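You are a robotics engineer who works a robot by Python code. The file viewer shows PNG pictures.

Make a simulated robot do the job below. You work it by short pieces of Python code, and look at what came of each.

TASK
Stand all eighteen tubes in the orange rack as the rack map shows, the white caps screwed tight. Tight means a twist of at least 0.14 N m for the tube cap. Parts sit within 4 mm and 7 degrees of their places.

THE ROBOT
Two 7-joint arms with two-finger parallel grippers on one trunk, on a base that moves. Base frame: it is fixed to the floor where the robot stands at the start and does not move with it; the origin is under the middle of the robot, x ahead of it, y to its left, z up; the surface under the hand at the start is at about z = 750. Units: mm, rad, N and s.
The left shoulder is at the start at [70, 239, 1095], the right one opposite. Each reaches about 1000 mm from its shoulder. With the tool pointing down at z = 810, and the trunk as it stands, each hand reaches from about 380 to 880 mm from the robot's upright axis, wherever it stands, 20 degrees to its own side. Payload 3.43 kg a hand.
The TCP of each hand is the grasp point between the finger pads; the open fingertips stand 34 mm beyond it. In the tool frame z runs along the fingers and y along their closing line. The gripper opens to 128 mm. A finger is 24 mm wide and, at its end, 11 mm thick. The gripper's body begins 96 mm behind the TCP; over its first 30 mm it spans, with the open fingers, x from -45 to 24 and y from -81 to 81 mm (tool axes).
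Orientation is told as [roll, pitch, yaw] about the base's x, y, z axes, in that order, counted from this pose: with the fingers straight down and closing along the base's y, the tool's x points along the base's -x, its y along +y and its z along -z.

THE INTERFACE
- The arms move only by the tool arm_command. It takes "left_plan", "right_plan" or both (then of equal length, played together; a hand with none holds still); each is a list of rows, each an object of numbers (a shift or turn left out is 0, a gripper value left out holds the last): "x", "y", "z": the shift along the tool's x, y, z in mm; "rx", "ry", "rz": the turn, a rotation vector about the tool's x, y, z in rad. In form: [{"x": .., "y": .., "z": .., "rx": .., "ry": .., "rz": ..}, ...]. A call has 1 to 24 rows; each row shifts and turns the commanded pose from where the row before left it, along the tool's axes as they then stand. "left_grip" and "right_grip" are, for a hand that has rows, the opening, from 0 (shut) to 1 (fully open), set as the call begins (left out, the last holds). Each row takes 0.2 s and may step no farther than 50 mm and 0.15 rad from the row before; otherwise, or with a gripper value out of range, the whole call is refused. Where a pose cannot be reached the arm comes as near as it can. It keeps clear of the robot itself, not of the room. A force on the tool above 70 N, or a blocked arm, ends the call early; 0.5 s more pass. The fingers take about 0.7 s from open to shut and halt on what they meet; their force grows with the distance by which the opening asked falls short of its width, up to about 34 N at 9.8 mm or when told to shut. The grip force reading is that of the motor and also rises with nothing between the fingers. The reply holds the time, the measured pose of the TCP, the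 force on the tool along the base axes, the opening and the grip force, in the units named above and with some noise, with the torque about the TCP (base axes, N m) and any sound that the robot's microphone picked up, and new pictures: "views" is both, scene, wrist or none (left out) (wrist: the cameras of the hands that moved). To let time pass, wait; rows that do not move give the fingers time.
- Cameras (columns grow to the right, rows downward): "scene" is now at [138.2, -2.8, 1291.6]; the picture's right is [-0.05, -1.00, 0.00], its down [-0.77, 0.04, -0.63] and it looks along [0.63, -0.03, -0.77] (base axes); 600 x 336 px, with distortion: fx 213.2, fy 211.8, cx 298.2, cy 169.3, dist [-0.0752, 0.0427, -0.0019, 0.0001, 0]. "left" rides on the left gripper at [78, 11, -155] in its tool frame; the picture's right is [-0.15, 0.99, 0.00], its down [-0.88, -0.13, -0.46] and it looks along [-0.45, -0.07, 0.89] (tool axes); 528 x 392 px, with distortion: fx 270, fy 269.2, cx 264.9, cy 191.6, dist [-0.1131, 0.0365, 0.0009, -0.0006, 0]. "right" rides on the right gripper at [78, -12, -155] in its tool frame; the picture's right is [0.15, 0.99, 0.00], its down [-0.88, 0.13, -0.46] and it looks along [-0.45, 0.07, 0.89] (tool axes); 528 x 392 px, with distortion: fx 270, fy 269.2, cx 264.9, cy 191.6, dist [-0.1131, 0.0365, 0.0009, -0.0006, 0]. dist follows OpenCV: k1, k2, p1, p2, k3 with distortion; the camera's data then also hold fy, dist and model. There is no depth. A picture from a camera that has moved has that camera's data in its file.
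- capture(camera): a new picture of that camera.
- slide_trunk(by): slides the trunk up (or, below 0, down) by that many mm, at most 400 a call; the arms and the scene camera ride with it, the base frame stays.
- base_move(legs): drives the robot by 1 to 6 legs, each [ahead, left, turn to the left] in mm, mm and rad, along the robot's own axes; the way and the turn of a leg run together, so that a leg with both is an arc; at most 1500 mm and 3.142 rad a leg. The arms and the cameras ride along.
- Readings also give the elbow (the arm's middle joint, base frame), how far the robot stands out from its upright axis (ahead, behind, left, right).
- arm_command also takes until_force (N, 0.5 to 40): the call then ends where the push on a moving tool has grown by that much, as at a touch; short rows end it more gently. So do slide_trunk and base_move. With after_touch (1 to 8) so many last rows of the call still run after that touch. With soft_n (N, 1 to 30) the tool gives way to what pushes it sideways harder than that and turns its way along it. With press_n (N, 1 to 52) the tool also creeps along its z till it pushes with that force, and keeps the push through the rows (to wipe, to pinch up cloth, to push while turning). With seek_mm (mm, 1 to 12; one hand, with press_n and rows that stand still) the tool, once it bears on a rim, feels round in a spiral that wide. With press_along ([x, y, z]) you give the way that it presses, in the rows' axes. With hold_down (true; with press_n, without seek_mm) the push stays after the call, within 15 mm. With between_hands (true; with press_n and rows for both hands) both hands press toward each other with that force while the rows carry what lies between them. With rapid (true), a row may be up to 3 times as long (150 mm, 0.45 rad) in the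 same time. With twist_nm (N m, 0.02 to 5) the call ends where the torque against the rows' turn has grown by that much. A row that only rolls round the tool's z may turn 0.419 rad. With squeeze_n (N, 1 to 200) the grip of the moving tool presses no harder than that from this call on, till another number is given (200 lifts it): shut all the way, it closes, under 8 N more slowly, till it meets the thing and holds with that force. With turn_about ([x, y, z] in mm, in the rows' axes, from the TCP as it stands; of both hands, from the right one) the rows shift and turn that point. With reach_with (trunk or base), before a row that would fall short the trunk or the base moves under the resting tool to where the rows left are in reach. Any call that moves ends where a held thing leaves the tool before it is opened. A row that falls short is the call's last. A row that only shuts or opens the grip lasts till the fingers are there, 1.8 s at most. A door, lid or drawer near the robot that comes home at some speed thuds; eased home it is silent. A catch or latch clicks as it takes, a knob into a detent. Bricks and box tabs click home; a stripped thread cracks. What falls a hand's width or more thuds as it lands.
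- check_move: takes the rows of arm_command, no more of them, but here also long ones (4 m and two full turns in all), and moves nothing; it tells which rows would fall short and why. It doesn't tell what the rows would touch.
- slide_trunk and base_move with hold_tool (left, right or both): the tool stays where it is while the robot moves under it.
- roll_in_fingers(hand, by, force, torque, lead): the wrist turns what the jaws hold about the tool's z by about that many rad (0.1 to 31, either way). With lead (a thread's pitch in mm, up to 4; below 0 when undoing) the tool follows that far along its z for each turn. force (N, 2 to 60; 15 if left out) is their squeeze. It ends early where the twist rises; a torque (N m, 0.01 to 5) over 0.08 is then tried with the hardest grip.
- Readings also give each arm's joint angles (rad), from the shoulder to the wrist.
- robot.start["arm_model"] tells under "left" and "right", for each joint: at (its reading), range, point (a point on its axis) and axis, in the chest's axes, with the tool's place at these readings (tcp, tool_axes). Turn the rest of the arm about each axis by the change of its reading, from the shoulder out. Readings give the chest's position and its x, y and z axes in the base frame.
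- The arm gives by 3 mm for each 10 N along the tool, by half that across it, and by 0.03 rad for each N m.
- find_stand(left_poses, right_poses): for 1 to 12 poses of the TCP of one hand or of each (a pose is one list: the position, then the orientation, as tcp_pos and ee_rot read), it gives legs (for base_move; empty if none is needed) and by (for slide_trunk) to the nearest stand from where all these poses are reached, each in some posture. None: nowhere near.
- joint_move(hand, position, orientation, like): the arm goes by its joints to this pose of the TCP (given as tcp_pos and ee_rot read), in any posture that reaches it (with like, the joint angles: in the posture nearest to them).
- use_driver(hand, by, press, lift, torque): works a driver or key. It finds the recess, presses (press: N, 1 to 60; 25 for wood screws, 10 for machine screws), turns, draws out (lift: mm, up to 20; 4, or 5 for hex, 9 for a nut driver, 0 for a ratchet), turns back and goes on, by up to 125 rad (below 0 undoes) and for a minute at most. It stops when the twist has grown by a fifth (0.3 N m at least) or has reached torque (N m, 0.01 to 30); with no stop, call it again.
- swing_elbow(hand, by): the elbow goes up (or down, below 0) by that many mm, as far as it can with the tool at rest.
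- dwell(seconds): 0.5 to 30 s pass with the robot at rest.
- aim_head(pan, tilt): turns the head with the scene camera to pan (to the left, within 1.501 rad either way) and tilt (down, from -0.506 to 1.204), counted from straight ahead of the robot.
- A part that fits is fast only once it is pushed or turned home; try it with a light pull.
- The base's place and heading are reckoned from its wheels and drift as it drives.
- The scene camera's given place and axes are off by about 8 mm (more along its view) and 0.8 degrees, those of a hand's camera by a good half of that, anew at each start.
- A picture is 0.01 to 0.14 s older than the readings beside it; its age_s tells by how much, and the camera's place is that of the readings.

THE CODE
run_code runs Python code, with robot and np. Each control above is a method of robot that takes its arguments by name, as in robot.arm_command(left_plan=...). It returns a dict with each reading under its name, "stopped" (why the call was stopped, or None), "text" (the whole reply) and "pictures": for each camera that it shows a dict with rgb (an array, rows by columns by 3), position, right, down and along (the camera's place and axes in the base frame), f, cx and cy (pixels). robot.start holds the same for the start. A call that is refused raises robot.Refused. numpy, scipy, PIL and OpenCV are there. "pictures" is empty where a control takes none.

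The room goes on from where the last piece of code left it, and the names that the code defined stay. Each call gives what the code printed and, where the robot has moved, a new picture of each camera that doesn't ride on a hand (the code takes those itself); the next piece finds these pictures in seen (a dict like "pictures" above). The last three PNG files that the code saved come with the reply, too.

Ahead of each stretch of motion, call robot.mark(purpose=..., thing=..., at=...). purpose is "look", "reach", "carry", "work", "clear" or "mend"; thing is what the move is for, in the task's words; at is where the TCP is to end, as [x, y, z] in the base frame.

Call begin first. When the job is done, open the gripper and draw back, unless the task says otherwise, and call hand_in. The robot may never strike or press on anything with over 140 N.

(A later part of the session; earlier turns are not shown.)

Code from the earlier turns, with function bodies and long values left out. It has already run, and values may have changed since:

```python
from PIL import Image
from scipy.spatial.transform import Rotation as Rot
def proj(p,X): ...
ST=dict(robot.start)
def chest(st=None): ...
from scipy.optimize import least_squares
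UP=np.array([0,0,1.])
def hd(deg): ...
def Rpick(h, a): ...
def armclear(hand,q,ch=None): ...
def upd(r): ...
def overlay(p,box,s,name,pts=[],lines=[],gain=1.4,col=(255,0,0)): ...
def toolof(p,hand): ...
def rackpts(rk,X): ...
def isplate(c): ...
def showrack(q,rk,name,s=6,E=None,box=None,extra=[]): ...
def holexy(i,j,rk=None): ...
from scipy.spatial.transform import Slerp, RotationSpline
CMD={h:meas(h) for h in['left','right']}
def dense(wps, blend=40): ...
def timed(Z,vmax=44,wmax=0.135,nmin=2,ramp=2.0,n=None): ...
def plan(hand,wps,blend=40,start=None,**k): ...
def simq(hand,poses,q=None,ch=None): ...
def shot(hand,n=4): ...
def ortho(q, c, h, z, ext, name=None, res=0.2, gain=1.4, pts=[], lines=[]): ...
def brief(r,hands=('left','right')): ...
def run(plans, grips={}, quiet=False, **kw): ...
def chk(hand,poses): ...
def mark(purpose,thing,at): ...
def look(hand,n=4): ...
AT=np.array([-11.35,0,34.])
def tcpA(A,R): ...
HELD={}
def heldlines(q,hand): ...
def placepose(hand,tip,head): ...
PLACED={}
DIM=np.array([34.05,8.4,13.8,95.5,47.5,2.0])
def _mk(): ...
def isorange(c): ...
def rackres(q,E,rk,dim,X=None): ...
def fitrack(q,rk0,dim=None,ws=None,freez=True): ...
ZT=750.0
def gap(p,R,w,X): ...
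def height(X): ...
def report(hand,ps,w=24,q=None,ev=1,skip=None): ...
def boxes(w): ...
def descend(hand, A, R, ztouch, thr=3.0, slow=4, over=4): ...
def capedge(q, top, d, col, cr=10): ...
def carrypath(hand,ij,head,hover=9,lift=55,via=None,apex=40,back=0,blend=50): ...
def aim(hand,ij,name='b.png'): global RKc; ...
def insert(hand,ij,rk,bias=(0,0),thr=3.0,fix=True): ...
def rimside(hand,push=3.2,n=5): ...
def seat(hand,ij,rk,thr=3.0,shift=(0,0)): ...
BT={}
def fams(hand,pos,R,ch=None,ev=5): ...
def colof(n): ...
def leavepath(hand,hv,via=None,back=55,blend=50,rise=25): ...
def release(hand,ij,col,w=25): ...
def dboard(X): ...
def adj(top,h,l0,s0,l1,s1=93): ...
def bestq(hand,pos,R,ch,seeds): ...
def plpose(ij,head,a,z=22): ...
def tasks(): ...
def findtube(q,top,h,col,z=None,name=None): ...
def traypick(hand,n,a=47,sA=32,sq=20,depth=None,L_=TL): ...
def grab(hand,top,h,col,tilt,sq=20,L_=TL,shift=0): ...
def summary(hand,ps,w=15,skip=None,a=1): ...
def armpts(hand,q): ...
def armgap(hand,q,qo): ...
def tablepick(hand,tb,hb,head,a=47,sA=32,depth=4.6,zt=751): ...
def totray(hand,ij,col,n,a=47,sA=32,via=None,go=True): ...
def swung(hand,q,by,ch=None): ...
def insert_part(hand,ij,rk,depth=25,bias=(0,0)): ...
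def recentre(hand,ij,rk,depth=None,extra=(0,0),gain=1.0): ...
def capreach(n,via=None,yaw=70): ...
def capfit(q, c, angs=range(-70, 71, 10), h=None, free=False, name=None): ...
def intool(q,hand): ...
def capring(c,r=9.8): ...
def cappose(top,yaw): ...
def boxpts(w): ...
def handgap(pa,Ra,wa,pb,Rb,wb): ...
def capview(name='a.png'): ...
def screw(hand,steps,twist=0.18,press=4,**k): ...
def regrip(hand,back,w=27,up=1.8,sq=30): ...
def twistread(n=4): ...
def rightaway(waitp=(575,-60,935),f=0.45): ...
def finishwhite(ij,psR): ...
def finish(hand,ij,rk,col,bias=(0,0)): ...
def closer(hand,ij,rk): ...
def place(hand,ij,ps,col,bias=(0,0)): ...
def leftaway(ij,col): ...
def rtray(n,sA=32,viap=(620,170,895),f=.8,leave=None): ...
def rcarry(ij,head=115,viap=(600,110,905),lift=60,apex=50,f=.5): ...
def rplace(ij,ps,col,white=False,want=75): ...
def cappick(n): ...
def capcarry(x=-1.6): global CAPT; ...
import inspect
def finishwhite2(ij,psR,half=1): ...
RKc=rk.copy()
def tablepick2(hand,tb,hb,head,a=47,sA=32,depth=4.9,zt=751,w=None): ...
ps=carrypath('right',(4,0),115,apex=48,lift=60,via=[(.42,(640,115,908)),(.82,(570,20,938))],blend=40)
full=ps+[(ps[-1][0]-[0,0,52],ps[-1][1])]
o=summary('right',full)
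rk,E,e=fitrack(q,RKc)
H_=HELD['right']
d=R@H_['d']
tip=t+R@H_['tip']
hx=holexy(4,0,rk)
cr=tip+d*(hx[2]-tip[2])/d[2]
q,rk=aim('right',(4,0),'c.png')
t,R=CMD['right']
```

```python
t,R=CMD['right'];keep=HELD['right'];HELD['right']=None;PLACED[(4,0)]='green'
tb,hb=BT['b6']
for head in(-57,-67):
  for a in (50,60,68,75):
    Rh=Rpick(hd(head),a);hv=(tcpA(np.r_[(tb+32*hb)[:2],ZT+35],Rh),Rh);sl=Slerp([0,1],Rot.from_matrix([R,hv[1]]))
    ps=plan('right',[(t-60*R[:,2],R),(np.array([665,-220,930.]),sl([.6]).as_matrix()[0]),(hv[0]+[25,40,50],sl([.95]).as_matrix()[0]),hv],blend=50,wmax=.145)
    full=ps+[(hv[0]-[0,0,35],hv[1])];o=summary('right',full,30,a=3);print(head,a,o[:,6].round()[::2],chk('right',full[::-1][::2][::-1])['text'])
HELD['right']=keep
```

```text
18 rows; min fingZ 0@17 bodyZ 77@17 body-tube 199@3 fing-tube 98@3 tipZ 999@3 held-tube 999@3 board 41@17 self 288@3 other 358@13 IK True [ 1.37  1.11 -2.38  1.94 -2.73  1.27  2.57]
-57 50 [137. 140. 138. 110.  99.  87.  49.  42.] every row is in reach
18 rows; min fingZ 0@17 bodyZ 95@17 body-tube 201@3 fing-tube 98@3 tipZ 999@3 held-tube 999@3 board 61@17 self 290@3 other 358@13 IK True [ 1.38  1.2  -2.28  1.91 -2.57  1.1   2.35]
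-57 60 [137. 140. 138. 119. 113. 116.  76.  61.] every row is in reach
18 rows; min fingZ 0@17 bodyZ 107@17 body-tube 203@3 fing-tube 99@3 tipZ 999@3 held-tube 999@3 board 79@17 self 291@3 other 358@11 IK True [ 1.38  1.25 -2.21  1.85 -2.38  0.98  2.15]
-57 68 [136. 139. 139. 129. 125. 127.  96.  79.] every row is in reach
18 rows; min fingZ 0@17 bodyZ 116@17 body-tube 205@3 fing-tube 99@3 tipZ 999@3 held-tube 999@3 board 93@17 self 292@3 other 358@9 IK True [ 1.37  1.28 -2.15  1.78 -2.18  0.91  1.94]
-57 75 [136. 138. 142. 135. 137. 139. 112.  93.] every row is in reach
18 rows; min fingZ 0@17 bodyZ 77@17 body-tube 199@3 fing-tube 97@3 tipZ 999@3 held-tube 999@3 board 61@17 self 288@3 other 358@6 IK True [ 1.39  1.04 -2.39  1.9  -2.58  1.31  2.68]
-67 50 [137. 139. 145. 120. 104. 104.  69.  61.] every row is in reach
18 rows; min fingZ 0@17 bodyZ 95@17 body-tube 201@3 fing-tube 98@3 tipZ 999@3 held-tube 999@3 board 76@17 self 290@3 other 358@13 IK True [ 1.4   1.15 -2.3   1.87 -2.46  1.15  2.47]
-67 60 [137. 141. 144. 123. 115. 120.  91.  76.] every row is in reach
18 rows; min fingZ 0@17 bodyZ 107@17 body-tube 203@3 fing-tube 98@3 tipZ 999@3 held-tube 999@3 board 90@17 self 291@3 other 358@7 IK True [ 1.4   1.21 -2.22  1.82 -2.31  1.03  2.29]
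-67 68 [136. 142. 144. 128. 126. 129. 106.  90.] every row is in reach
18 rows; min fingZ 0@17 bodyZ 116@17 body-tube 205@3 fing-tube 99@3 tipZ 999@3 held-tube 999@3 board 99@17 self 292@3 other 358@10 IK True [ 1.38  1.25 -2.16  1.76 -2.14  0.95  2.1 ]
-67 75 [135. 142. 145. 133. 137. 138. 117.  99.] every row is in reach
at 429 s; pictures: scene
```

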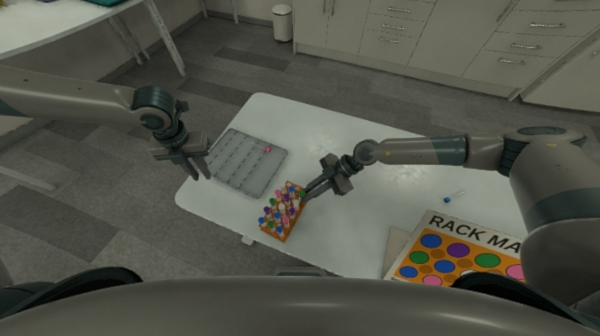

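```python
print(DIM)
def fakehold(a,sA,depth=4.9):
    R=Rpick(hd(0),a);tilt=np.arcsin(2.4/85);d=hd(0)*np.cos(tilt)-UP*np.sin(tilt);A=R@AT;tp=A-sA*hd(0)+UP*(depth+np.sin(tilt)*92)
    dt=R.T@d;return dict(top=R.T@tp,d=dt,L=100,r=7.4,cr=10,tip=R.T@(tp+100*d),a=np.degrees(np.arctan2(dt[0],dt[2])))
keep=HELD['right'];keepC=CMD['right'];q0=np.array(ST['right_joint angles'])
for ij,a,sA,head in [((5,2),62,27,115),((5,2),62,27,125),((5,0),62,27,115),((5,0),72,26,115),((5,0),80,25,115),((5,0),80,25,125)]:
    if ij==(5,0):PLACED[(5,2)]='blue';PLACED[(5,1)]='pink'
    HELD['right']=fakehold(a,sA);pp=placepose('right',holexy(*ij,RKc)-[0,0,43],head)
    ps=plan('right',[(pp[0]+[0,0,80],pp[1]),pp],blend=0);print(ij,a,sA,head,end=' ');o=summary('right',ps[-6:],25)
PLACED.pop((5,2));PLACED.pop((5,1))
HELD['right']=None;tb3,hb3=BT['b3']
for head in(123,113,133):
  for a in(55,62,72,80):
    Rh=Rpick(hd(head),a);hv=(tcpA(np.r_[(tb3+27*hb3)[:2],ZT+35],Rh),Rh);sl=Slerp([0,1],Rot.from_matrix([R,hv[1]]))
    ps=plan('right',[(t-60*R[:,2],R),(hv[0]+[-40,70,60],sl([.9]).as_matrix()[0]),hv],blend=50,wmax=.145)
    full=ps+[(hv[0]-[0,0,37],hv[1])];print(head,a,end=' ');o=summary('right',full,30,a=3);print('   ',chk('right',full[::-1][::2][::-1])['text'][:200])
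HELD['right']=keep
```

```text
[34.25  8.69 13.88 97.32 47.44  2.63]
(5, 2) 62 27 115 6 rows; min fingZ 9@5 bodyZ 64@5 body-tube 82@5 fing-tube 8@1 tipZ -43@5 held-tube 9@1 board 34@5 self 298@5 other 232@2 IK True [ 0.95  0.55 -1.55  1.51 -0.93  0.81  1.61]
(5, 2) 62 27 125 6 rows; min fingZ 9@5 bodyZ 64@5 body-tube 94@5 fing-tube 10@1 tipZ -43@5 held-tube 9@1 board 41@5 self 301@5 other 231@2 IK True [ 0.99  0.47 -1.56  1.36 -0.88  1.01  1.47]
(5, 0) 62 27 115 6 rows; min fingZ 9@5 bodyZ 64@5 body-tube 122@5 fing-tube 2@1 tipZ -43@5 held-tube 0@1 board 38@5 self 271@1 other 279@2 IK True [ 0.93  0.7  -1.56  1.62 -0.91  0.8   1.55]
(5, 0) 72 26 115 6 rows; min fingZ 8@5 bodyZ 29@5 body-tube 127@5 fing-tube 8@4 tipZ -43@5 held-tube 6@1 board 5@5 self 279@1 other 281@2 IK True [ 0.81  0.67 -1.45  1.5  -0.73  0.93  1.33]
(5, 0) 80 25 115 6 rows; min fingZ 8@5 bodyZ 3@5 body-tube 131@5 fing-tube 7@4 tipZ -43@5 held-tube 9@1 board -18@5 self 283@1 other 281@2 IK True [ 0.74  0.63 -1.39  1.38 -0.61  1.04  1.19]
(5, 0) 80 25 125 6 rows; min fingZ 8@5 bodyZ 3@5 body-tube 127@5 fing-tube 5@4 tipZ -43@5 held-tube 12@1 board -5@5 self 292@5 other 281@2 IK True [ 0.82  0.54 -1.44  1.23 -0.62  1.25  1.15]
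123 55 26 rows; min fingZ -2@25 bodyZ 85@25 body-tube 174@3 fing-tube 52@3 tipZ 999@3 held-tube 999@3 board 113@3 self 285@3 other 339@3 IK False [ 1.38  0.72 -2.54  1.22  0.5   0.49  2.97]
    right hand would fall short: row 9, 10, 11, 12, 13 (row 9: joint 3, 7 at its end (1 is at the shoulder); short by 28.0 mm and 0.297 rad; the last pose is in reach with the trunk moved by -50.0 mm; wit
123 62 26 rows; min fingZ -2@25 bodyZ 96@25 body-tube 174@3 fing-tube 51@3 tipZ 999@3 held-tube 999@3 board 111@3 self 283@3 other 338@3 IK False [ 1.44  0.72 -2.54  1.38  0.57  0.21  2.97]
    right hand would fall short: row 8, 9, 10, 11, 12, 13 (row 8: joint 3, 7 at its end (1 is at the shoulder); short by 12.0 mm and 0.14 rad; another posture of the arm reaches the last pose; with reach_
123 72 26 rows; min fingZ -2@25 bodyZ 111@25 body-tube 173@3 fing-tube 50@3 tipZ 999@3 held-tube 999@3 board 108@3 self 280@3 other 338@3 IK False [ 1.35  0.54 -2.13  0.8   2.28 -1.08  1.12]
    right hand would fall short: row 7, 8, 9, 10, 11, 12, 13 (row 7: joint 3, 7 at its end (1 is at the shoulder); short by 6.0 mm and 0.07 rad; another posture of the arm reaches the last pose; with reac
123 80 26 rows; min fingZ -2@25 bodyZ 120@25 body-tube 172@3 fing-tube 49@3 tipZ 999@3 held-tube 999@3 board 105@3 self 278@3 other 337@3 IK False [ 1.47  0.52 -2.37  0.99  2.27 -0.87  1.27]
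    right hand would fall short: row 6, 7, 8, 9, 10, 11, 12, 13 (row 6: joint 3, 7 at its end (1 is at the shoulder); short by 3.0 mm and 0.052 rad; another posture of the arm reaches the last pose; with 
113 55 26 rows; min fingZ -2@25 bodyZ 85@25 body-tube 176@3 fing-tube 57@3 tipZ 999@3 held-tube 999@3 board 83@25 self 290@3 other 339@3 IK False [ 1.11  0.35 -1.27  0.07 -1.25  1.54 -2.29]
    every row is in reach
113 62 26 rows; min fingZ -2@25 bodyZ 96@25 body-tube 175@3 fing-tube 56@3 tipZ 999@3 held-tube 999@3 board 80@25 self 292@3 other 338@3 IK True [ 1.08  0.55 -1.34  0.6  -1.3   1.37 -1.97]
    every row is in reach
113 72 26 rows; min fingZ -2@25 bodyZ 111@25 body-tube 175@3 fing-tube 55@3 tipZ 999@3 held-tube 999@3 board 90@25 self 294@3 other 338@3 IK True [ 1.11  0.63 -1.45  0.87 -1.43  1.24 -1.72]
    every row is in reach
113 80 26 rows; min fingZ -2@25 bodyZ 120@25 body-tube 175@3 fing-tube 54@3 tipZ 999@3 held-tube 999@3 board 101@25 self 295@3 other 338@3 IK True [ 1.15  0.65 -1.56  1.02 -1.55  1.18 -1.54]
    every row is in reach
133 55 25 rows; min fingZ -2@24 bodyZ 85@24 body-tube 175@3 fing-tube 53@3 tipZ 999@3 held-tube 999@3 board 115@3 self 286@3 other 340@3 IK False [ 1.38  0.66 -2.54  0.97  0.15  0.9   2.97]
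    right hand would fall short: row 9, 10, 11, 12, 13 (row 9: joint 3, 7 at its end (1 is at the shoulder); short by 25.0 mm and 0.244 rad; the last pose is in reach with the trunk moved by -100.0 mm; wi
133 62 25 rows; min fingZ -2@24 bodyZ 96@24 body-tube 174@3 fing-tube 52@3 tipZ 999@3 held-tube 999@3 board 113@3 self 284@3 other 339@3 IK False [ 1.45  0.72 -2.54  1.21  0.17  0.56  2.97]
    right hand would fall short: row 8, 9, 10, 11, 12, 13 (row 8: joint 3, 7 at its end (1 is at the shoulder); short by 7.0 mm and 0.087 rad; the last pose is in reach with the trunk moved by -50.0 mm; w
133 72 25 rows; min fingZ -2@24 bodyZ 111@24 body-tube 173@3 fing-tube 51@3 tipZ 999@3 held-tube 999@3 board 110@3 self 281@3 other 339@3 IK False [ 1.43  0.7  -2.54  1.29  0.33  0.25  2.97]
    right hand would fall short: row 8, 9, 10, 11, 12, 13 (row 8: joint 3, 7 at its end (1 is at the shoulder); short by 29.0 mm and 0.279 rad; another posture of the arm reaches the last pose; with reach
133 80 25 rows; min fingZ -2@24 bodyZ 120@24 body-tube 173@3 fing-tube 50@3 tipZ 999@3 held-tube 999@3 board 107@3 self 279@3 other 338@3 IK False [ 1.44  0.52 -2.3   0.96  2.2  -0.94  1.12]
    right hand would fall short: row 7, 8, 9, 10, 11, 12, 13 (row 7: joint 3, 7 at its end (1 is at the shoulder); short by 21.0 mm and 0.209 rad; another posture of the arm reaches the last pose; with re
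at 429 s; pictures: scene
```

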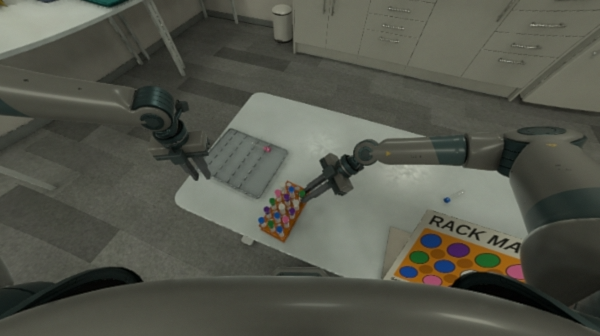

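```python
t,R=CMD['right'];HELD['right']=None;tb,hb=BT['b6'];head=-63;aB=61;sB=28
Rh=Rpick(hd(head),aB);hv=(tcpA(np.r_[(tb+sB*hb)[:2],ZT+35],Rh),Rh);sl=Slerp([0,1],Rot.from_matrix([R,hv[1]]))
ps=plan('right',[(t-60*R[:,2],R),(np.array([665,-220,925.]),sl([.6]).as_matrix()[0]),(hv[0]+[25,35,45],sl([.95]).as_matrix()[0]),hv],blend=50,wmax=.145)
full=ps+[(hv[0]-[0,0,35],hv[1])];o=summary('right',full,25);c=chk('right',full)['text'];print(o[:,6].round(),c)
if 'every row' in c and o[:,6].min()>60 and o[:,3].min()>8:
    release('right',(4,0),'green');mark('reach','blue-capped tube',hv[0]);r=run({'right':ps})
    print('board',armclear('right',np.array(ST['right_joint angles']),chest()))
    q=look('right',8);_=ortho(q,tb,hb,758,(-50,50,-20,120),'b.png');Image.fromarray(q['rgb']).save('a.png')
```

```text
18 rows; min fingZ 0@17 bodyZ 97@17 body-tube 138@1 fing-tube 18@1 tipZ 999@1 held-tube 999@1 board 70@17 self 263@1 other 311@1 IK True [ 1.39  1.18 -2.28  1.89 -2.49  1.12  2.41]
[ 93. 115. 136. 141. 142. 141. 141. 131. 121. 116. 114. 115. 118. 105.  86.  80.  70.] every row is in reach
  err right [-0.76  3.23  1.63] [ 0.1  -0.58 -1.4 ]
t 434.0 stopped=None
 right pos [601.9, -509.1, 822.1] rot [0.003, 0.506, 2.044] F [0.6, 0.5, 0.4] T [-0.01, -0.03, -0.01] w 24.6 g 0.1 q [ 1.38  1.26 -2.14  1.98 -2.46  1.23  2.32] el [ 379. -608. 1242.]  chest z 1292.2 right joints allow a turn about the tool's z of: [0.698, -5.411]
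  err right [-0.97  2.88  1.86] [-1.06  2.4   0.51]
board (np.float64(73.6730924466467), np.float64(104.44571107610614))
at 434 s; pictures: scene, b.png, a.png
```

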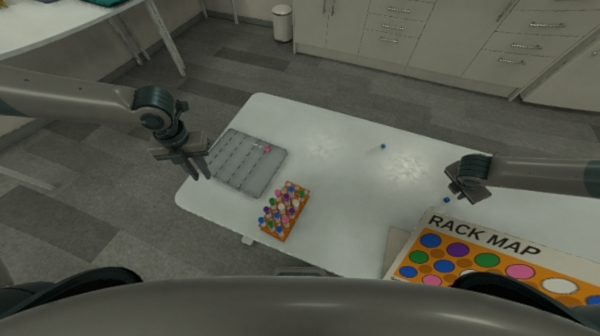

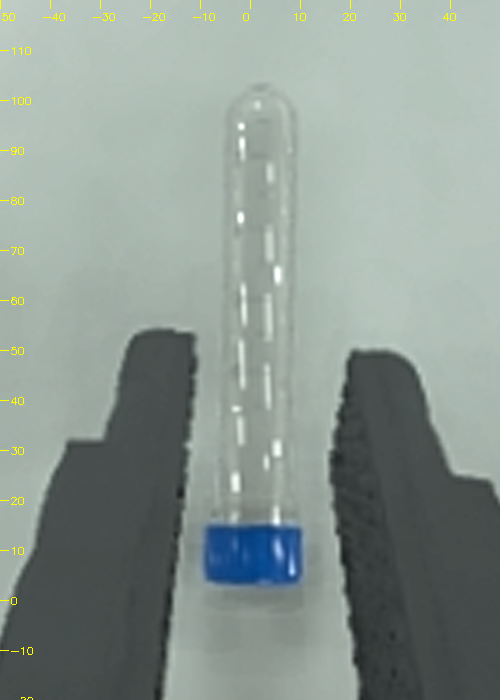

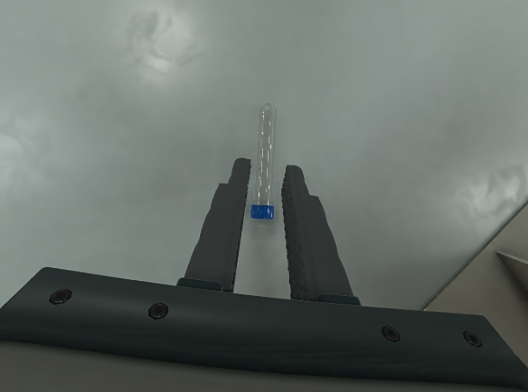

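```python
tb,hb=adj(tb,hb,0.5,3.3,2.3);print(tb,np.degrees(np.arctan2(hb[1],hb[0])))
Rb=Rpick(hd(-63),aB);low=[(tcpA(np.r_[(tb+sB*hb)[:2],z],Rb),Rb) for z in(770,748)];print(chk('right',low)['text'],armclear('right',simq('right',low)[-1][0],chest()))
q=tablepick2('right',tb,hb,-63,aB,sA=sB,w=29)
brief(ST,['right']);print('board',armclear('right',np.array(ST['right_joint angles']),chest()))
```

```text
[ 592.11 -497.29  759.  ] -58.52568988930278
every row is in reach (np.float64(67.04539843653114), np.float64(64.45111700273958))
t 437.7 stopped=stopped in row 15 (right hand): the force on the tool changed by as much as was asked; the commanded pose now lies on the row's line, as far along as the tool got
 right pos [602.2, -514.4, 785.6] rot [0.003, 0.506, 2.044] F [0.4, 0.7, -0.3] T [0.02, 0.02, -0.01] w 28.6 g 0.1 q [ 1.3   1.22 -2.14  1.9  -2.5   1.16  2.35] el [ 390. -598. 1230.]  chest z 1292.1 right joints allow a turn about the tool's z of: [0.698, -5.411] stopped in row 15 (right hand): the force on the tool changed by as much as was asked; the commanded pose now lies on the row's line, as far along as the tool got
  err right [0. 0. 0.] [0. 0. 0.]
A [ 605.09 -520.28  750.36]
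A cam [ 605.34 -520.17  750.38] off -0.7794305048884604
width 14.6 17.8 [-0.5, -0.7, 1.0]
ds -0.2
{'top': array([-31.6 ,   0.  ,  14.19]), 'd': array([0.86, 0.  , 0.51]), 'L': 100, 'r': 7.4, 'cr': 10, 'tip': array([54.45,  0.  , 65.13]), 'a': np.float64(59.37437635856242)} sA 27.52077241763978 depth 6.728823142269798
t 438.8 stopped=None
 right pos [602.1, -514.3, 785.7] rot [0.006, 0.505, 2.046] F [-0.5, -0.7, 1.0] T [-0.07, 0.02, 0.03] w 14.6 g 17.8 q [ 1.3   1.22 -2.14  1.9  -2.5   1.16  2.35] el [ 390. -598. 1230.]  chest z 1292.2
board (np.float64(65.0791706007485), np.float64(69.44435119757259))
at 439 s; pictures: scene, a.png
```

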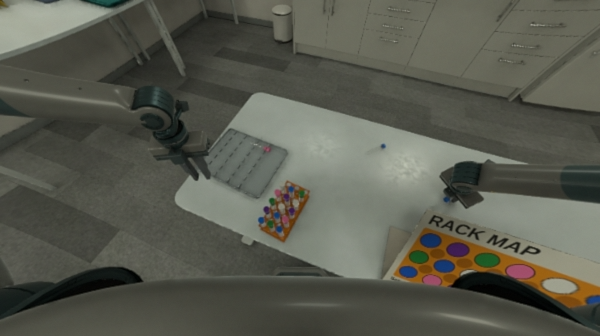

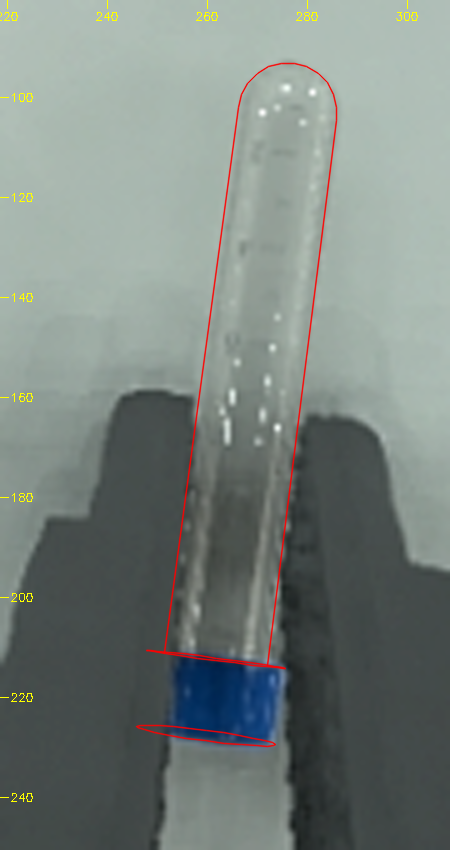

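```python
t,R=CMD['right'];H_=HELD['right'];n_=R.T@UP;H_['top']=H_['top']-0.25*n_;H_['tip']=H_['tip']-0.25*n_
hp=placepose('right',holexy(5,2,RKc)+[0,0,9],120);sl=Slerp([0,1],Rot.from_matrix([R,hp[1]]));S=lambda f:sl([f]).as_matrix()[0]
ps=plan('right',[(t+[15,15,70],R),(np.array([690,-300,915.]),S(.3)),(np.array([655,-30,925.]),S(.8)),(hp[0]+[0,0,32]-14*hd(120)+10*hd(-21),S(.97)),hp],blend=50,wmax=.145)
full=ps+[(ps[-1][0]-[0,0,52],ps[-1][1])];o=summary('right',full);report('right',full,15,ev=2);print(chk('right',full[-24:])['text'])
```

```text
19 rows; min fingZ 9@18 bodyZ 67@18 body-tube 88@18 fing-tube 13@18 tipZ -43@18 held-tube 16@18 board 37@18 self 300@18 other 236@17 IK True [ 0.97  0.51 -1.55  1.44 -0.94  0.91  1.57]
 0 [ 605. -513.  795.] over: fing   9 body 107; tubes: body 199 fing 199 | tip  14, 199  [ 1.3  1.2 -2.1  1.9 -2.5  1.2  2.3] board 70 self 351
 2 [ 624. -483.  859.] over: fing  73 body 173; tubes: body 199 fing 199 | tip  74, 199  [ 1.4  1.2 -2.1  2.  -2.3  1.3  2.2] board 108 self 353
 4 [ 652. -405.  884.] over: fing  97 body 212; tubes: body 199 fing 199 | tip  86, 199  [ 1.5  1.1 -2.   2.  -2.1  1.3  2.2] board 130 self 362
 6 [ 680. -326.  907.] over: fing 121 body 246; tubes: body 199 fing 199 | tip  97, 199  [ 1.5  1.  -1.9  1.9 -1.8  1.3  2.1] board 154 self 374
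 8 [ 682. -242.  917.] over: fing 131 body 258; tubes: body 199 fing 199 | tip  95, 199  [ 1.5  0.9 -1.9  1.8 -1.6  1.2  2. ] board 161 self 374
10 [ 671. -156.  920.] over: fing 134 body 250; tubes: body 199 fing 199 | tip  89, 199  [ 1.4  0.8 -1.8  1.7 -1.4  1.1  2. ] board 169 self 370
12 [660. -71. 923.] over: fing 138 body 230; tubes: body 199 fing 146 | tip  88, 150  [ 1.3  0.7 -1.7  1.7 -1.2  1.1  1.9] board 147 self 362
14 [632.  10. 921.] over: fing 139 body 187; tubes: body 198 fing  89 | tip  87,  86  [ 1.2  0.6 -1.6  1.6 -1.   1.   1.8] board 115 self 343
16 [595.  65. 893.] over: fing  69 body 130; tubes: body 125 fing  28 | tip  17,  22  [ 1.1  0.6 -1.6  1.6 -0.9  0.9  1.7] board 71 self 316
18 [590.  70. 833.] over: fing   9 body  67; tubes: body  88 fing  13 | tip -43,  16  [ 1.   0.5 -1.5  1.4 -0.9  0.9  1.6] board 37 self 300
every row is in reach
at 439 s; pictures: scene
```

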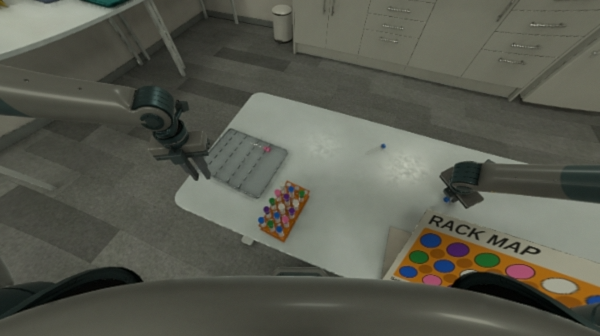

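```python
def rhover(ij,ps,col,want=70):
    qs=simq('right',ps);cl=[armclear('right',x,chest())[0] for x,_ in qs];print('board along',np.round(cl[-8:]))
    k=len(ps)
    while cl[k-1]<62 and k>len(ps)-4:k-=1
    mark('carry',col+'-capped tube',ps[-1][0]-[0,0,52])
    if k<len(ps):
        r=run({'right':timed(dense([CMD['right']]+ps[:k],blend=0),wmax=.145)},quiet=True);rest=ps[-1]
    else: r=run({'right':ps},quiet=True);rest=None
    if r['stopped']:return None
    tgt=rest or CMD['right'];low=(tgt[0]-[0,0,52],tgt[1]);q0=np.array(ST['right_joint angles'])
    for by in(0,40,70,100,130):
        c=armclear('right',simq('right',[tgt,low],swung('right',q0,by) if by else q0)[-1][0],chest())[0]
        if c>=want-(20 if by==0 else 0):break
    print('swing',by,'board',round(c))
    if by: upd(robot.swing_elbow(hand='right',by=by))
    if rest is not None:
        CMD['right']=toolof(shot('right',1),'right');r=run({'right':plan('right',[rest],nmin=3)},quiet=True)
    q,rk=aim('right',ij,'b.png');t,R=CMD['right']
    print('board',round(armclear('right',simq('right',[(t-[0,0,52],R)])[0][0],chest())[0]),ST['right_joint angles']);return rk
rk=rhover((5,2),ps,'blue')
```

```text
board along [170. 160. 148. 133. 115.  94.  71.  64.]
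  err right [3.14 1.88 1.43] [ 2.51 -0.91 -7.84]
swing 40 board 71
rack [481.67  94.12 796.05 -20.9 ] d [-1.88  0.46  0.52  0.28] 58 0.26 | axis-hole [ 6.77 -1.32] tip above 9.3 lean mrad [1.67 2.83]
board 68 [1.169, 0.555, -1.735, 1.573, -0.764, 0.796, 1.567]
at 444 s; pictures: scene, b.png
```

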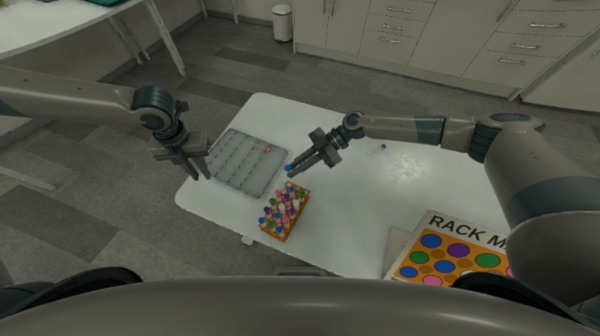

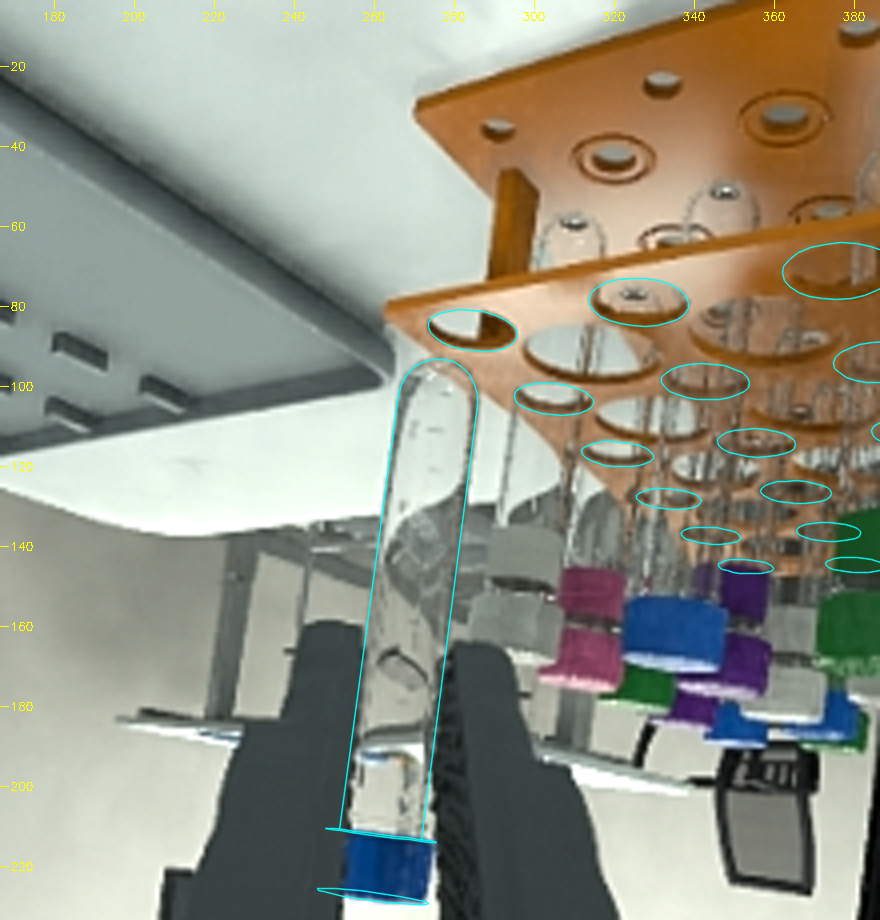

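```python
rk=closer('right',(5,2),rk)
q=look('right',10);rk,E,e=fitrack(q,rk);t,R=CMD['right'];H_=HELD['right'];tip=t+R@H_['tip'];print(rk,len(E),e,tip-holexy(5,2,rk))
if np.linalg.norm((tip-holexy(5,2,rk))[:2])<3 and e<0.35: ok=finish('right',(5,2),rk,'blue')
```

```text
rack [480.61  96.22 793.79 -20.74] d [-1.06  2.1  -2.26  0.16] 69 0.45 | axis-hole [ 1.36 -2.46] tip above 3.2 lean mrad [1.2  1.24]
[480.44  96.31 793.72 -20.76] 66 0.44639792619389873 [ 1.52 -2.53  3.3 ]
at 445 s; pictures: scene
```

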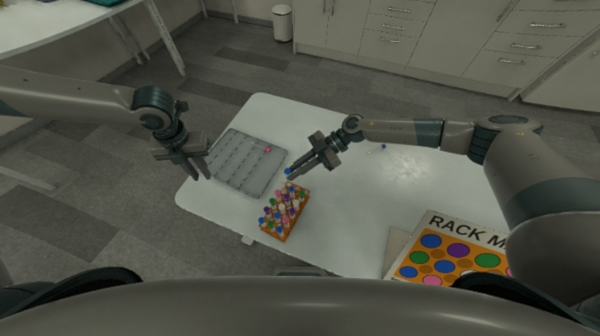

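```python
showrack(q,rk,'a.png',5,box=(240,0,460,160),extra=heldlines(q,'right'))
overlay(q,(240,0,460,160),5,'b.png',gain=1.0,lines=[])
im=Image.open('b.png').convert('RGB');from PIL import ImageDraw
dr=ImageDraw.Draw(im)
for k,u,v,nx,ny,far in E: 
    x=(u-240+.5)*5;y=(v+.5)*5;dr.ellipse([x-2,y-2,x+2,y+2],fill=(255,0,0) if far else (0,0,255))
im.save('b.png')
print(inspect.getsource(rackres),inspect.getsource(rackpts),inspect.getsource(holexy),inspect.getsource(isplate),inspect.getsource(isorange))
```

```text
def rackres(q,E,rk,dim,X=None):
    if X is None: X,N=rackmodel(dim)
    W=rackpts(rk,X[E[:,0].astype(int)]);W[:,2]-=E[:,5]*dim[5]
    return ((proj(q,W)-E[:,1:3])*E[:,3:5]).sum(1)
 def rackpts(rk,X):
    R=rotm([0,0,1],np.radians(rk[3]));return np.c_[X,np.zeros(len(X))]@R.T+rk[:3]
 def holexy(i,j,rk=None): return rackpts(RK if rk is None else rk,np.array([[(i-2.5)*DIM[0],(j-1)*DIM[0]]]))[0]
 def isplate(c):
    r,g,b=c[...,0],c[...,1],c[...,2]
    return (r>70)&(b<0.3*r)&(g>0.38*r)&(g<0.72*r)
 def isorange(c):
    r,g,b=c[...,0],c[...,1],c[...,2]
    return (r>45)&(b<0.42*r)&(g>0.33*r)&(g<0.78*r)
at 445 s; pictures: a.png, b.png
```

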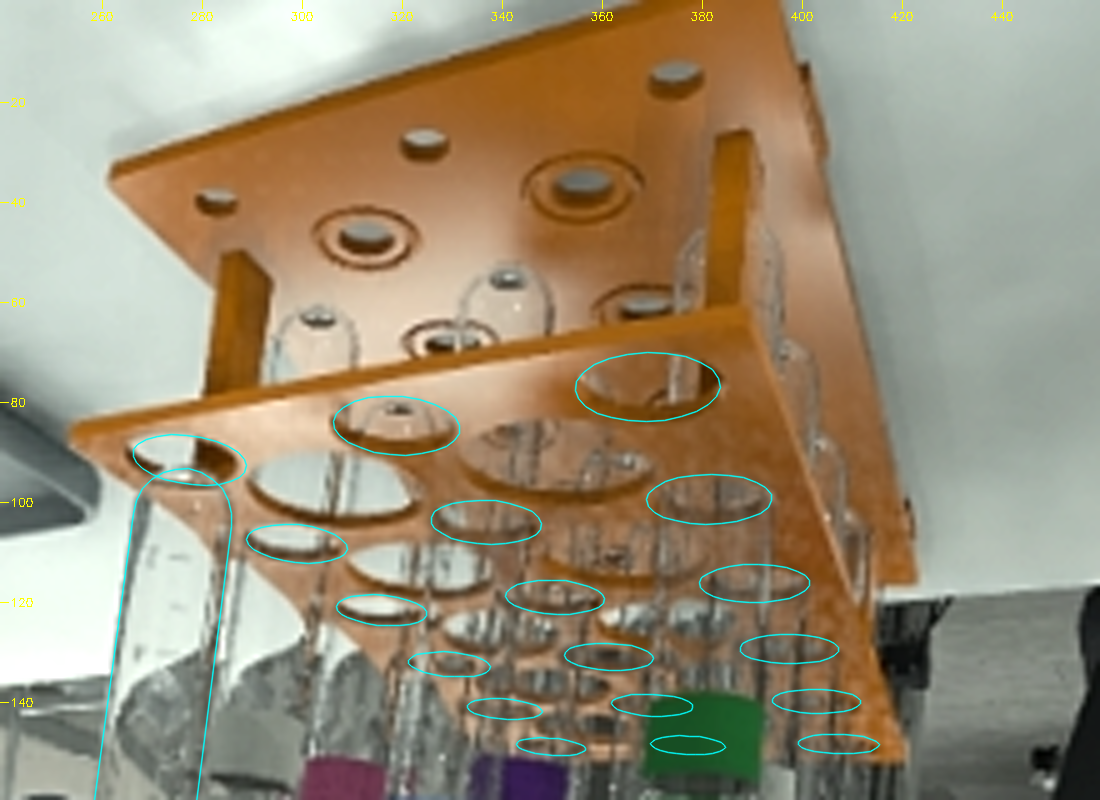

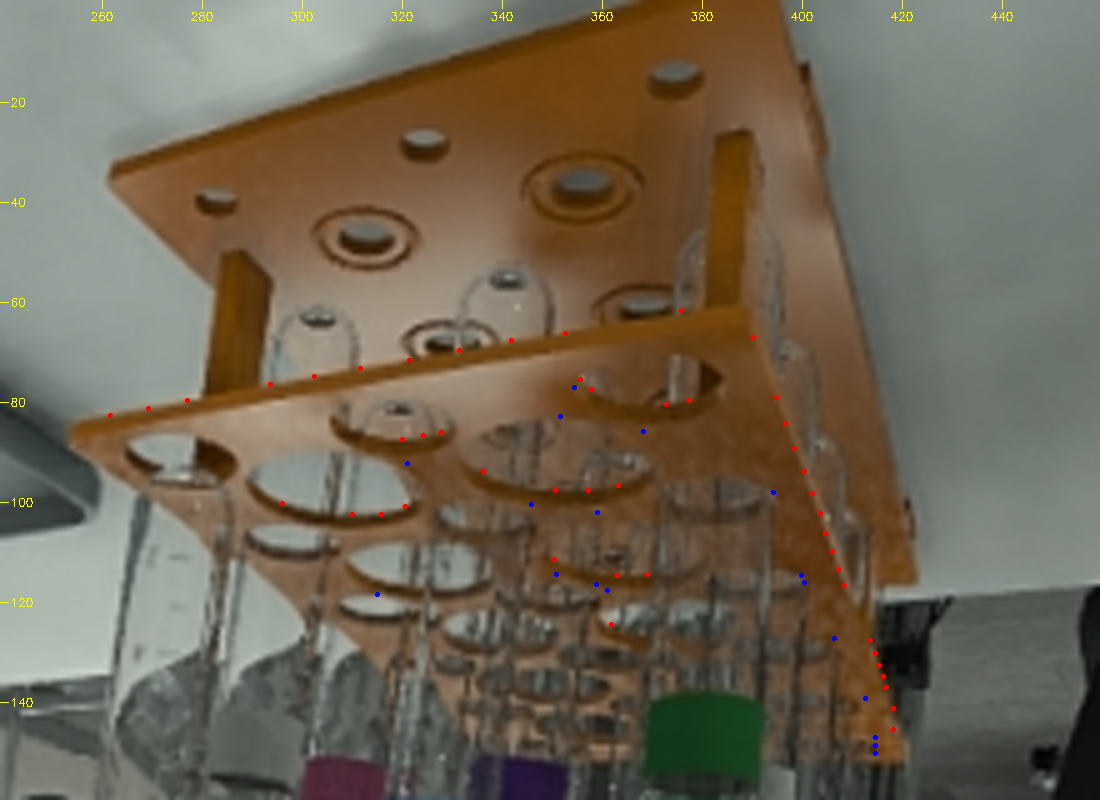

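```python
isplate0=isplate
def isplate(c):
    r,g,b=c[...,0],c[...,1],c[...,2]
    return (r>70)&(b<0.72*r)&(g>0.38*r)&(g<0.82*r)&(r-b>45)
def showE(q,rk,E,name,box=(240,40,440,165),s=5):
    showrack(q,rk,name,s,box=box,extra=heldlines(q,'right'));im=Image.open(name).convert('RGB');dr=ImageDraw.Draw(im)
    for k,u,v,nx,ny,far in E: 
        x=(u-box[0]+.5)*s;y=(v-box[1]+.5)*s;dr.ellipse([x-2,y-2,x+2,y+2],fill=(255,0,0) if far else (0,0,255))
    im.save(name)
for st in([481.67,94.12,796.05,-20.9],rk,[482.5,93,796.8,-21]):
    rk2,E,e=fitrack(q,np.array(st),ws=(3,2,1.5,1.2));print(rk2,len(E),round(e,2),tip-holexy(5,2,rk2))
showE(q,rk2,E,'a.png')
```

```text
[482.34  94.98 795.03 -20.77] 138 0.28 [-0.37 -1.17  1.99]
[482.34  94.95 795.05 -20.77] 140 0.27 [-0.37 -1.15  1.97]
[482.35  94.96 795.04 -20.77] 138 0.27 [-0.38 -1.16  1.98]
at 445 s; pictures: a.png
```

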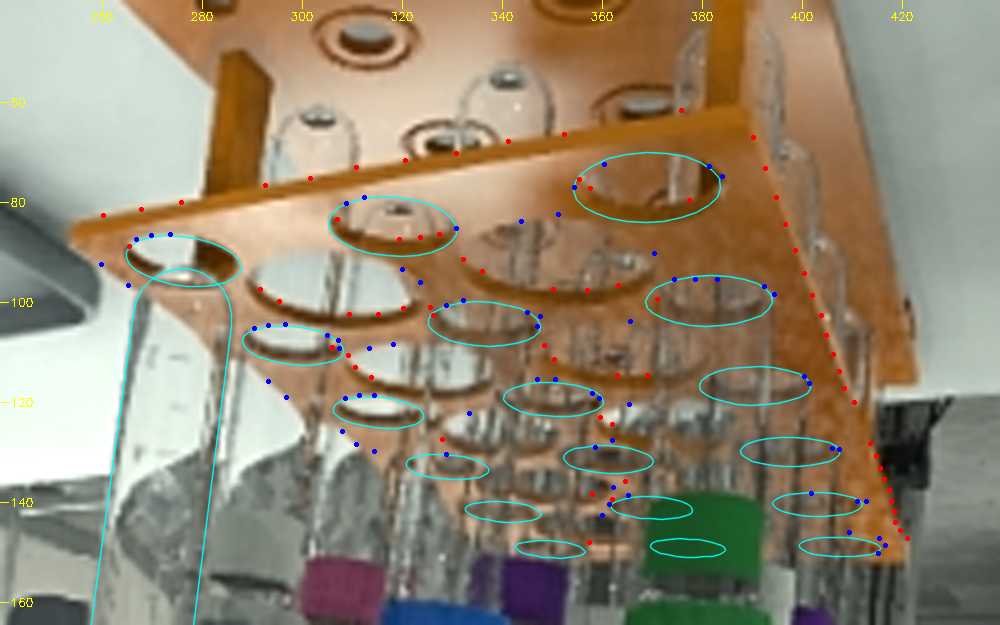

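```python
RKc=rk2.copy();ok=finish('right',(5,2),rk2,'blue',bias=(0.15,0.05));print(ok)
```

```text
t 447.1 stopped=stopped in row 7 (right hand): the force on the tool changed by as much as was asked; the commanded pose now lies on the row's line, as far along as the tool got
 right pos [589.0, 73.3, 871.3] rot [-0.002, -1.039, 2.092] F [1.1, -1.0, 0.9] T [-0.04, 0.02, 0.03] w 14.6 g 17.5 q [ 1.14  0.55 -1.74  1.56 -0.77  0.78  1.56] el [ 550. -384. 1126.]  chest z 1292.2 right joints allow a turn about the tool's z of: [2.269, -4.712] stopped in row 7 (right hand): the force on the tool changed by as much as was asked; the commanded pose now lies on the row's line, as far along as the tool got
depth by reading 3.7
rack [480.35  96.82 795.38 -20.56] d [-2.    1.86  0.34  0.21] 156 0.42 | axis-hole [ 1.66 -1.31] tip above -4.2 lean mrad [2.99 1.18]
caught on the rim; recentring
t 448.7 stopped=stopped in row 5 (right hand): the force on the tool changed by as much as was asked; the commanded pose now lies on the row's line, as far along as the tool got
 right pos [585.7, 73.7, 871.7] rot [-0.004, -1.04, 2.091] F [0.2, -0.5, 0.4] T [0.01, 0.0, -0.05] w 14.6 g 17.9 q [ 1.14  0.55 -1.74  1.57 -0.78  0.78  1.56] el [ 550. -384. 1130.]  chest z 1292.3 right joints allow a turn about the tool's z of: [2.269, -4.712] stopped in row 5 (right hand): the force on the tool changed by as much as was asked; the commanded pose now lies on the row's line, as far along as the tool got
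rack [477.84  97.25 794.06 -19.72] d [-4.51  2.3  -0.98  1.04] 144 0.69 | axis-hole [ 1.95 -2.69] tip above -3.7 lean mrad [0.24 3.51]
NOT SEATED 3.7
False
at 449 s; pictures: scene, c.png
```

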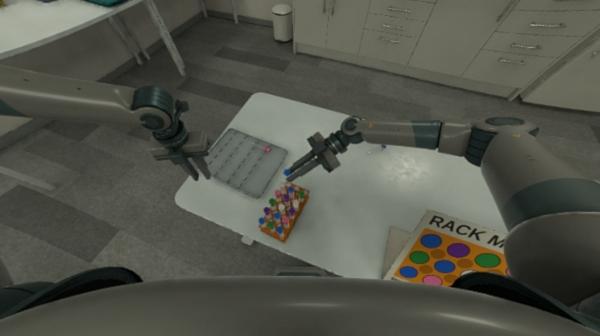

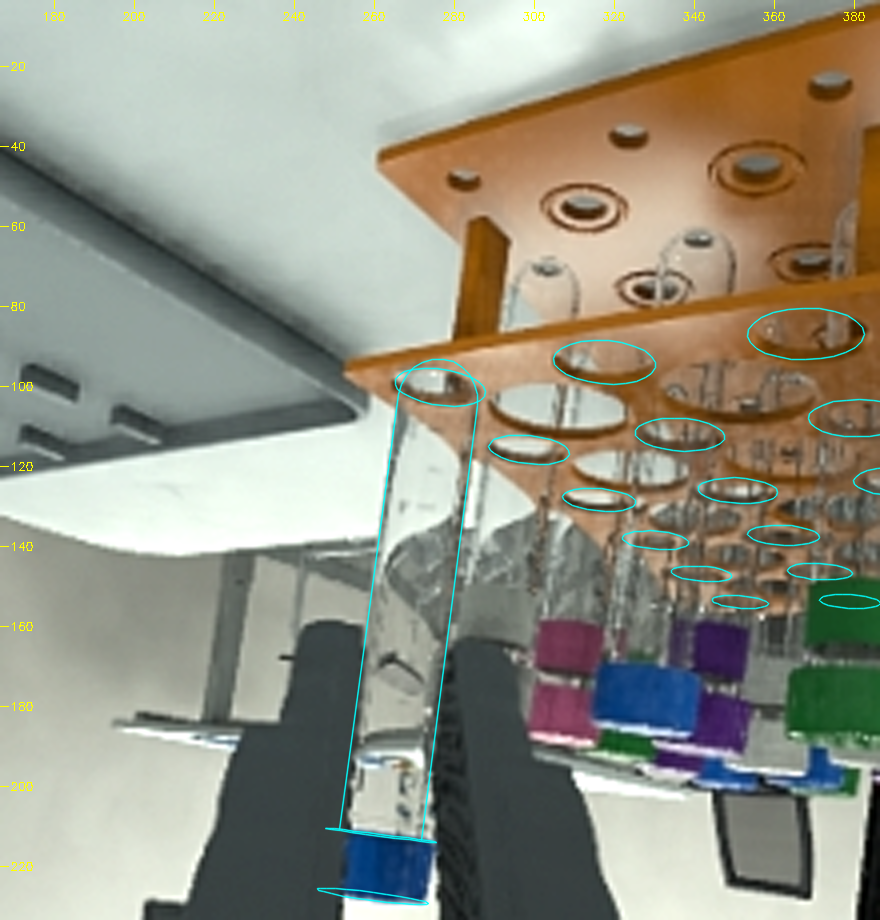

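```python
qprev=q;q=look('right',14)
overlay(q,(245,0,425,110),7,'a.png',gain=1.0)
overlay(q,(245,70,425,175),7,'b.png',gain=1.0)
qL=look('left',12);overlay(qL,(420,60,528,160),8,'c.png',gain=1.0)
print(CMD['right'],ST['right_contact_force'])
```

```text
(array([586.09,  72.83, 870.36]), array([[ 0.25, -0.87, -0.43],
       [-0.44, -0.5 ,  0.75],
       [-0.86, -0.  , -0.51]])) [0.2, -0.5, 0.4]
at 449 s; pictures: a.png, b.png, c.png
```

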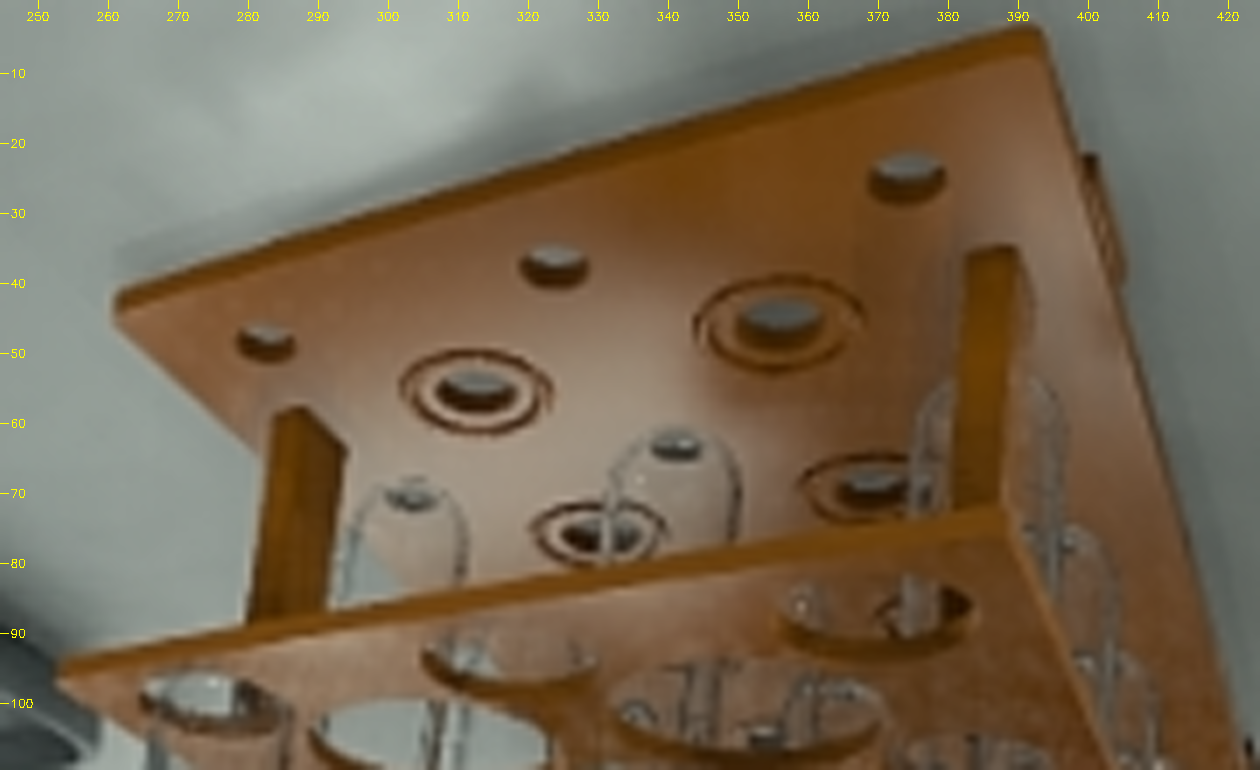

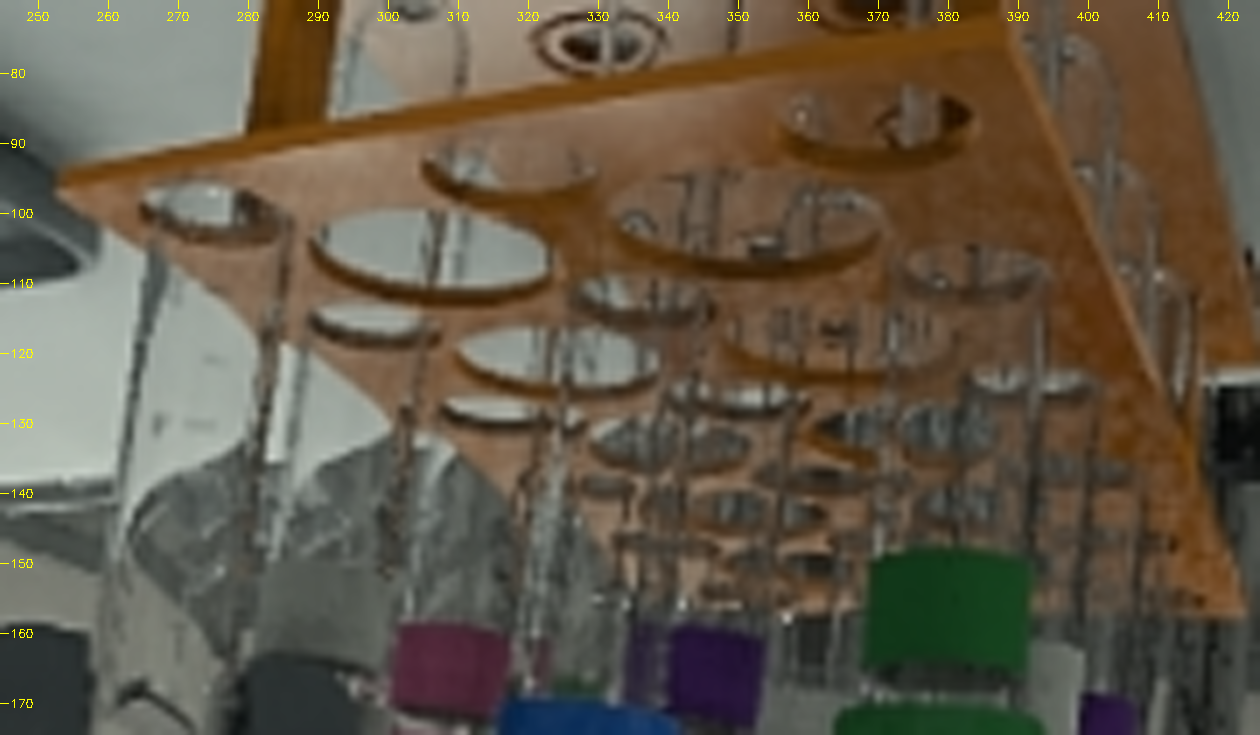

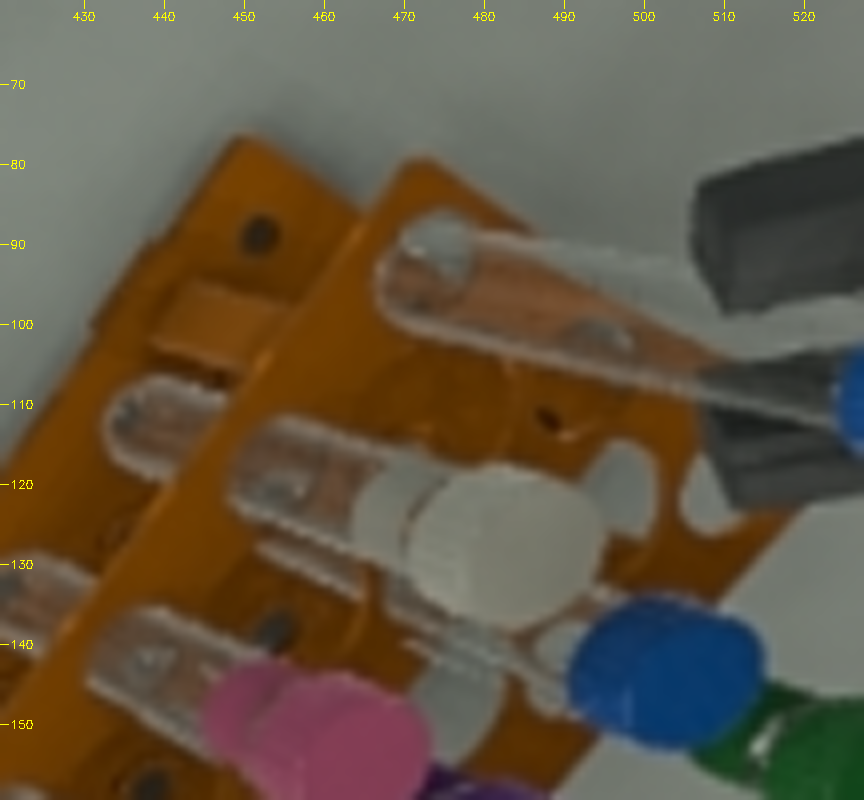

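```python
isplate1=isplate;isplate=isplate0
rkL,E,e=fitrack(qL,RKc);print(rkL,len(E),e)
hx=holexy(5,2,rkL)
_=ortho(qL,hx,hd(rkL[3]),hx[2],(-25,45,-25,25),'a.png',res=.07,gain=1.5,pts=[(8.69*np.cos(a),8.69*np.sin(a)) for a in np.linspace(0,6.28,24)]+[(0,0)])
v=hx-qL['position'];print('view',v,np.degrees(np.arctan2(v[1],v[0])),rkL[3])
# right camera: hand-picked features
def fitpts(q,P,rk0):
    def res(x):
        o=[]
        for (a,b,low),uv in P:
            W=rackpts(x[:4],np.array([[a,b]]));W[:,2]-=low*x[4];o.append(proj(q,W)[0]-uv)
        return np.ravel(o)
    r=least_squares(res,np.r_[rk0,42.5]);return r.x,r.fun.reshape(-1,2)
pi_=DIM[0]
P=[((2.5*pi_,pi_,1),(282.6,48.5)),((2.5*pi_,0,1),(323.8,37.7)),((2.5*pi_,-pi_,1),(374.1,25.0)),((2*pi_,.5*pi_,1),(312.5,55.4)),((2*pi_,-.5*pi_,1),(355.8,45.8)),
   ((1.5*pi_,pi_,1),(303.0,70.6)),((1.5*pi_,0,1),(341.0,63.4)),((pi_,.5*pi_,1),(330.2,76.2)),
   ((2.5*pi_,0,0),(317.3,94.0)),((2.5*pi_,-pi_,0),(369.6,87.2)),((2*pi_,.5*pi_,0),(306.8,106.2)),((2*pi_,-.5*pi_,0),(351.6,101.5)),((pi_,.5*pi_,0),(324.5,121.2))]
x,f=fitpts(q,P,RKc);t,R=CMD['right'];tip=t+R@H_['tip'];print(x,np.abs(f).mean(),tip-holexy(5,2,x[:4]))
```

```text
[480.81  95.78 792.17 -20.48] 145 0.195681694463814
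view [  -8.84 -247.17 -325.65] -92.04852350849998 -20.48267794622183
[481.35  94.72 795.98 -20.49  41.84] 0.24326906795243602 [-1.6   1.08 -5.57]
at 449 s; pictures: a.png
```

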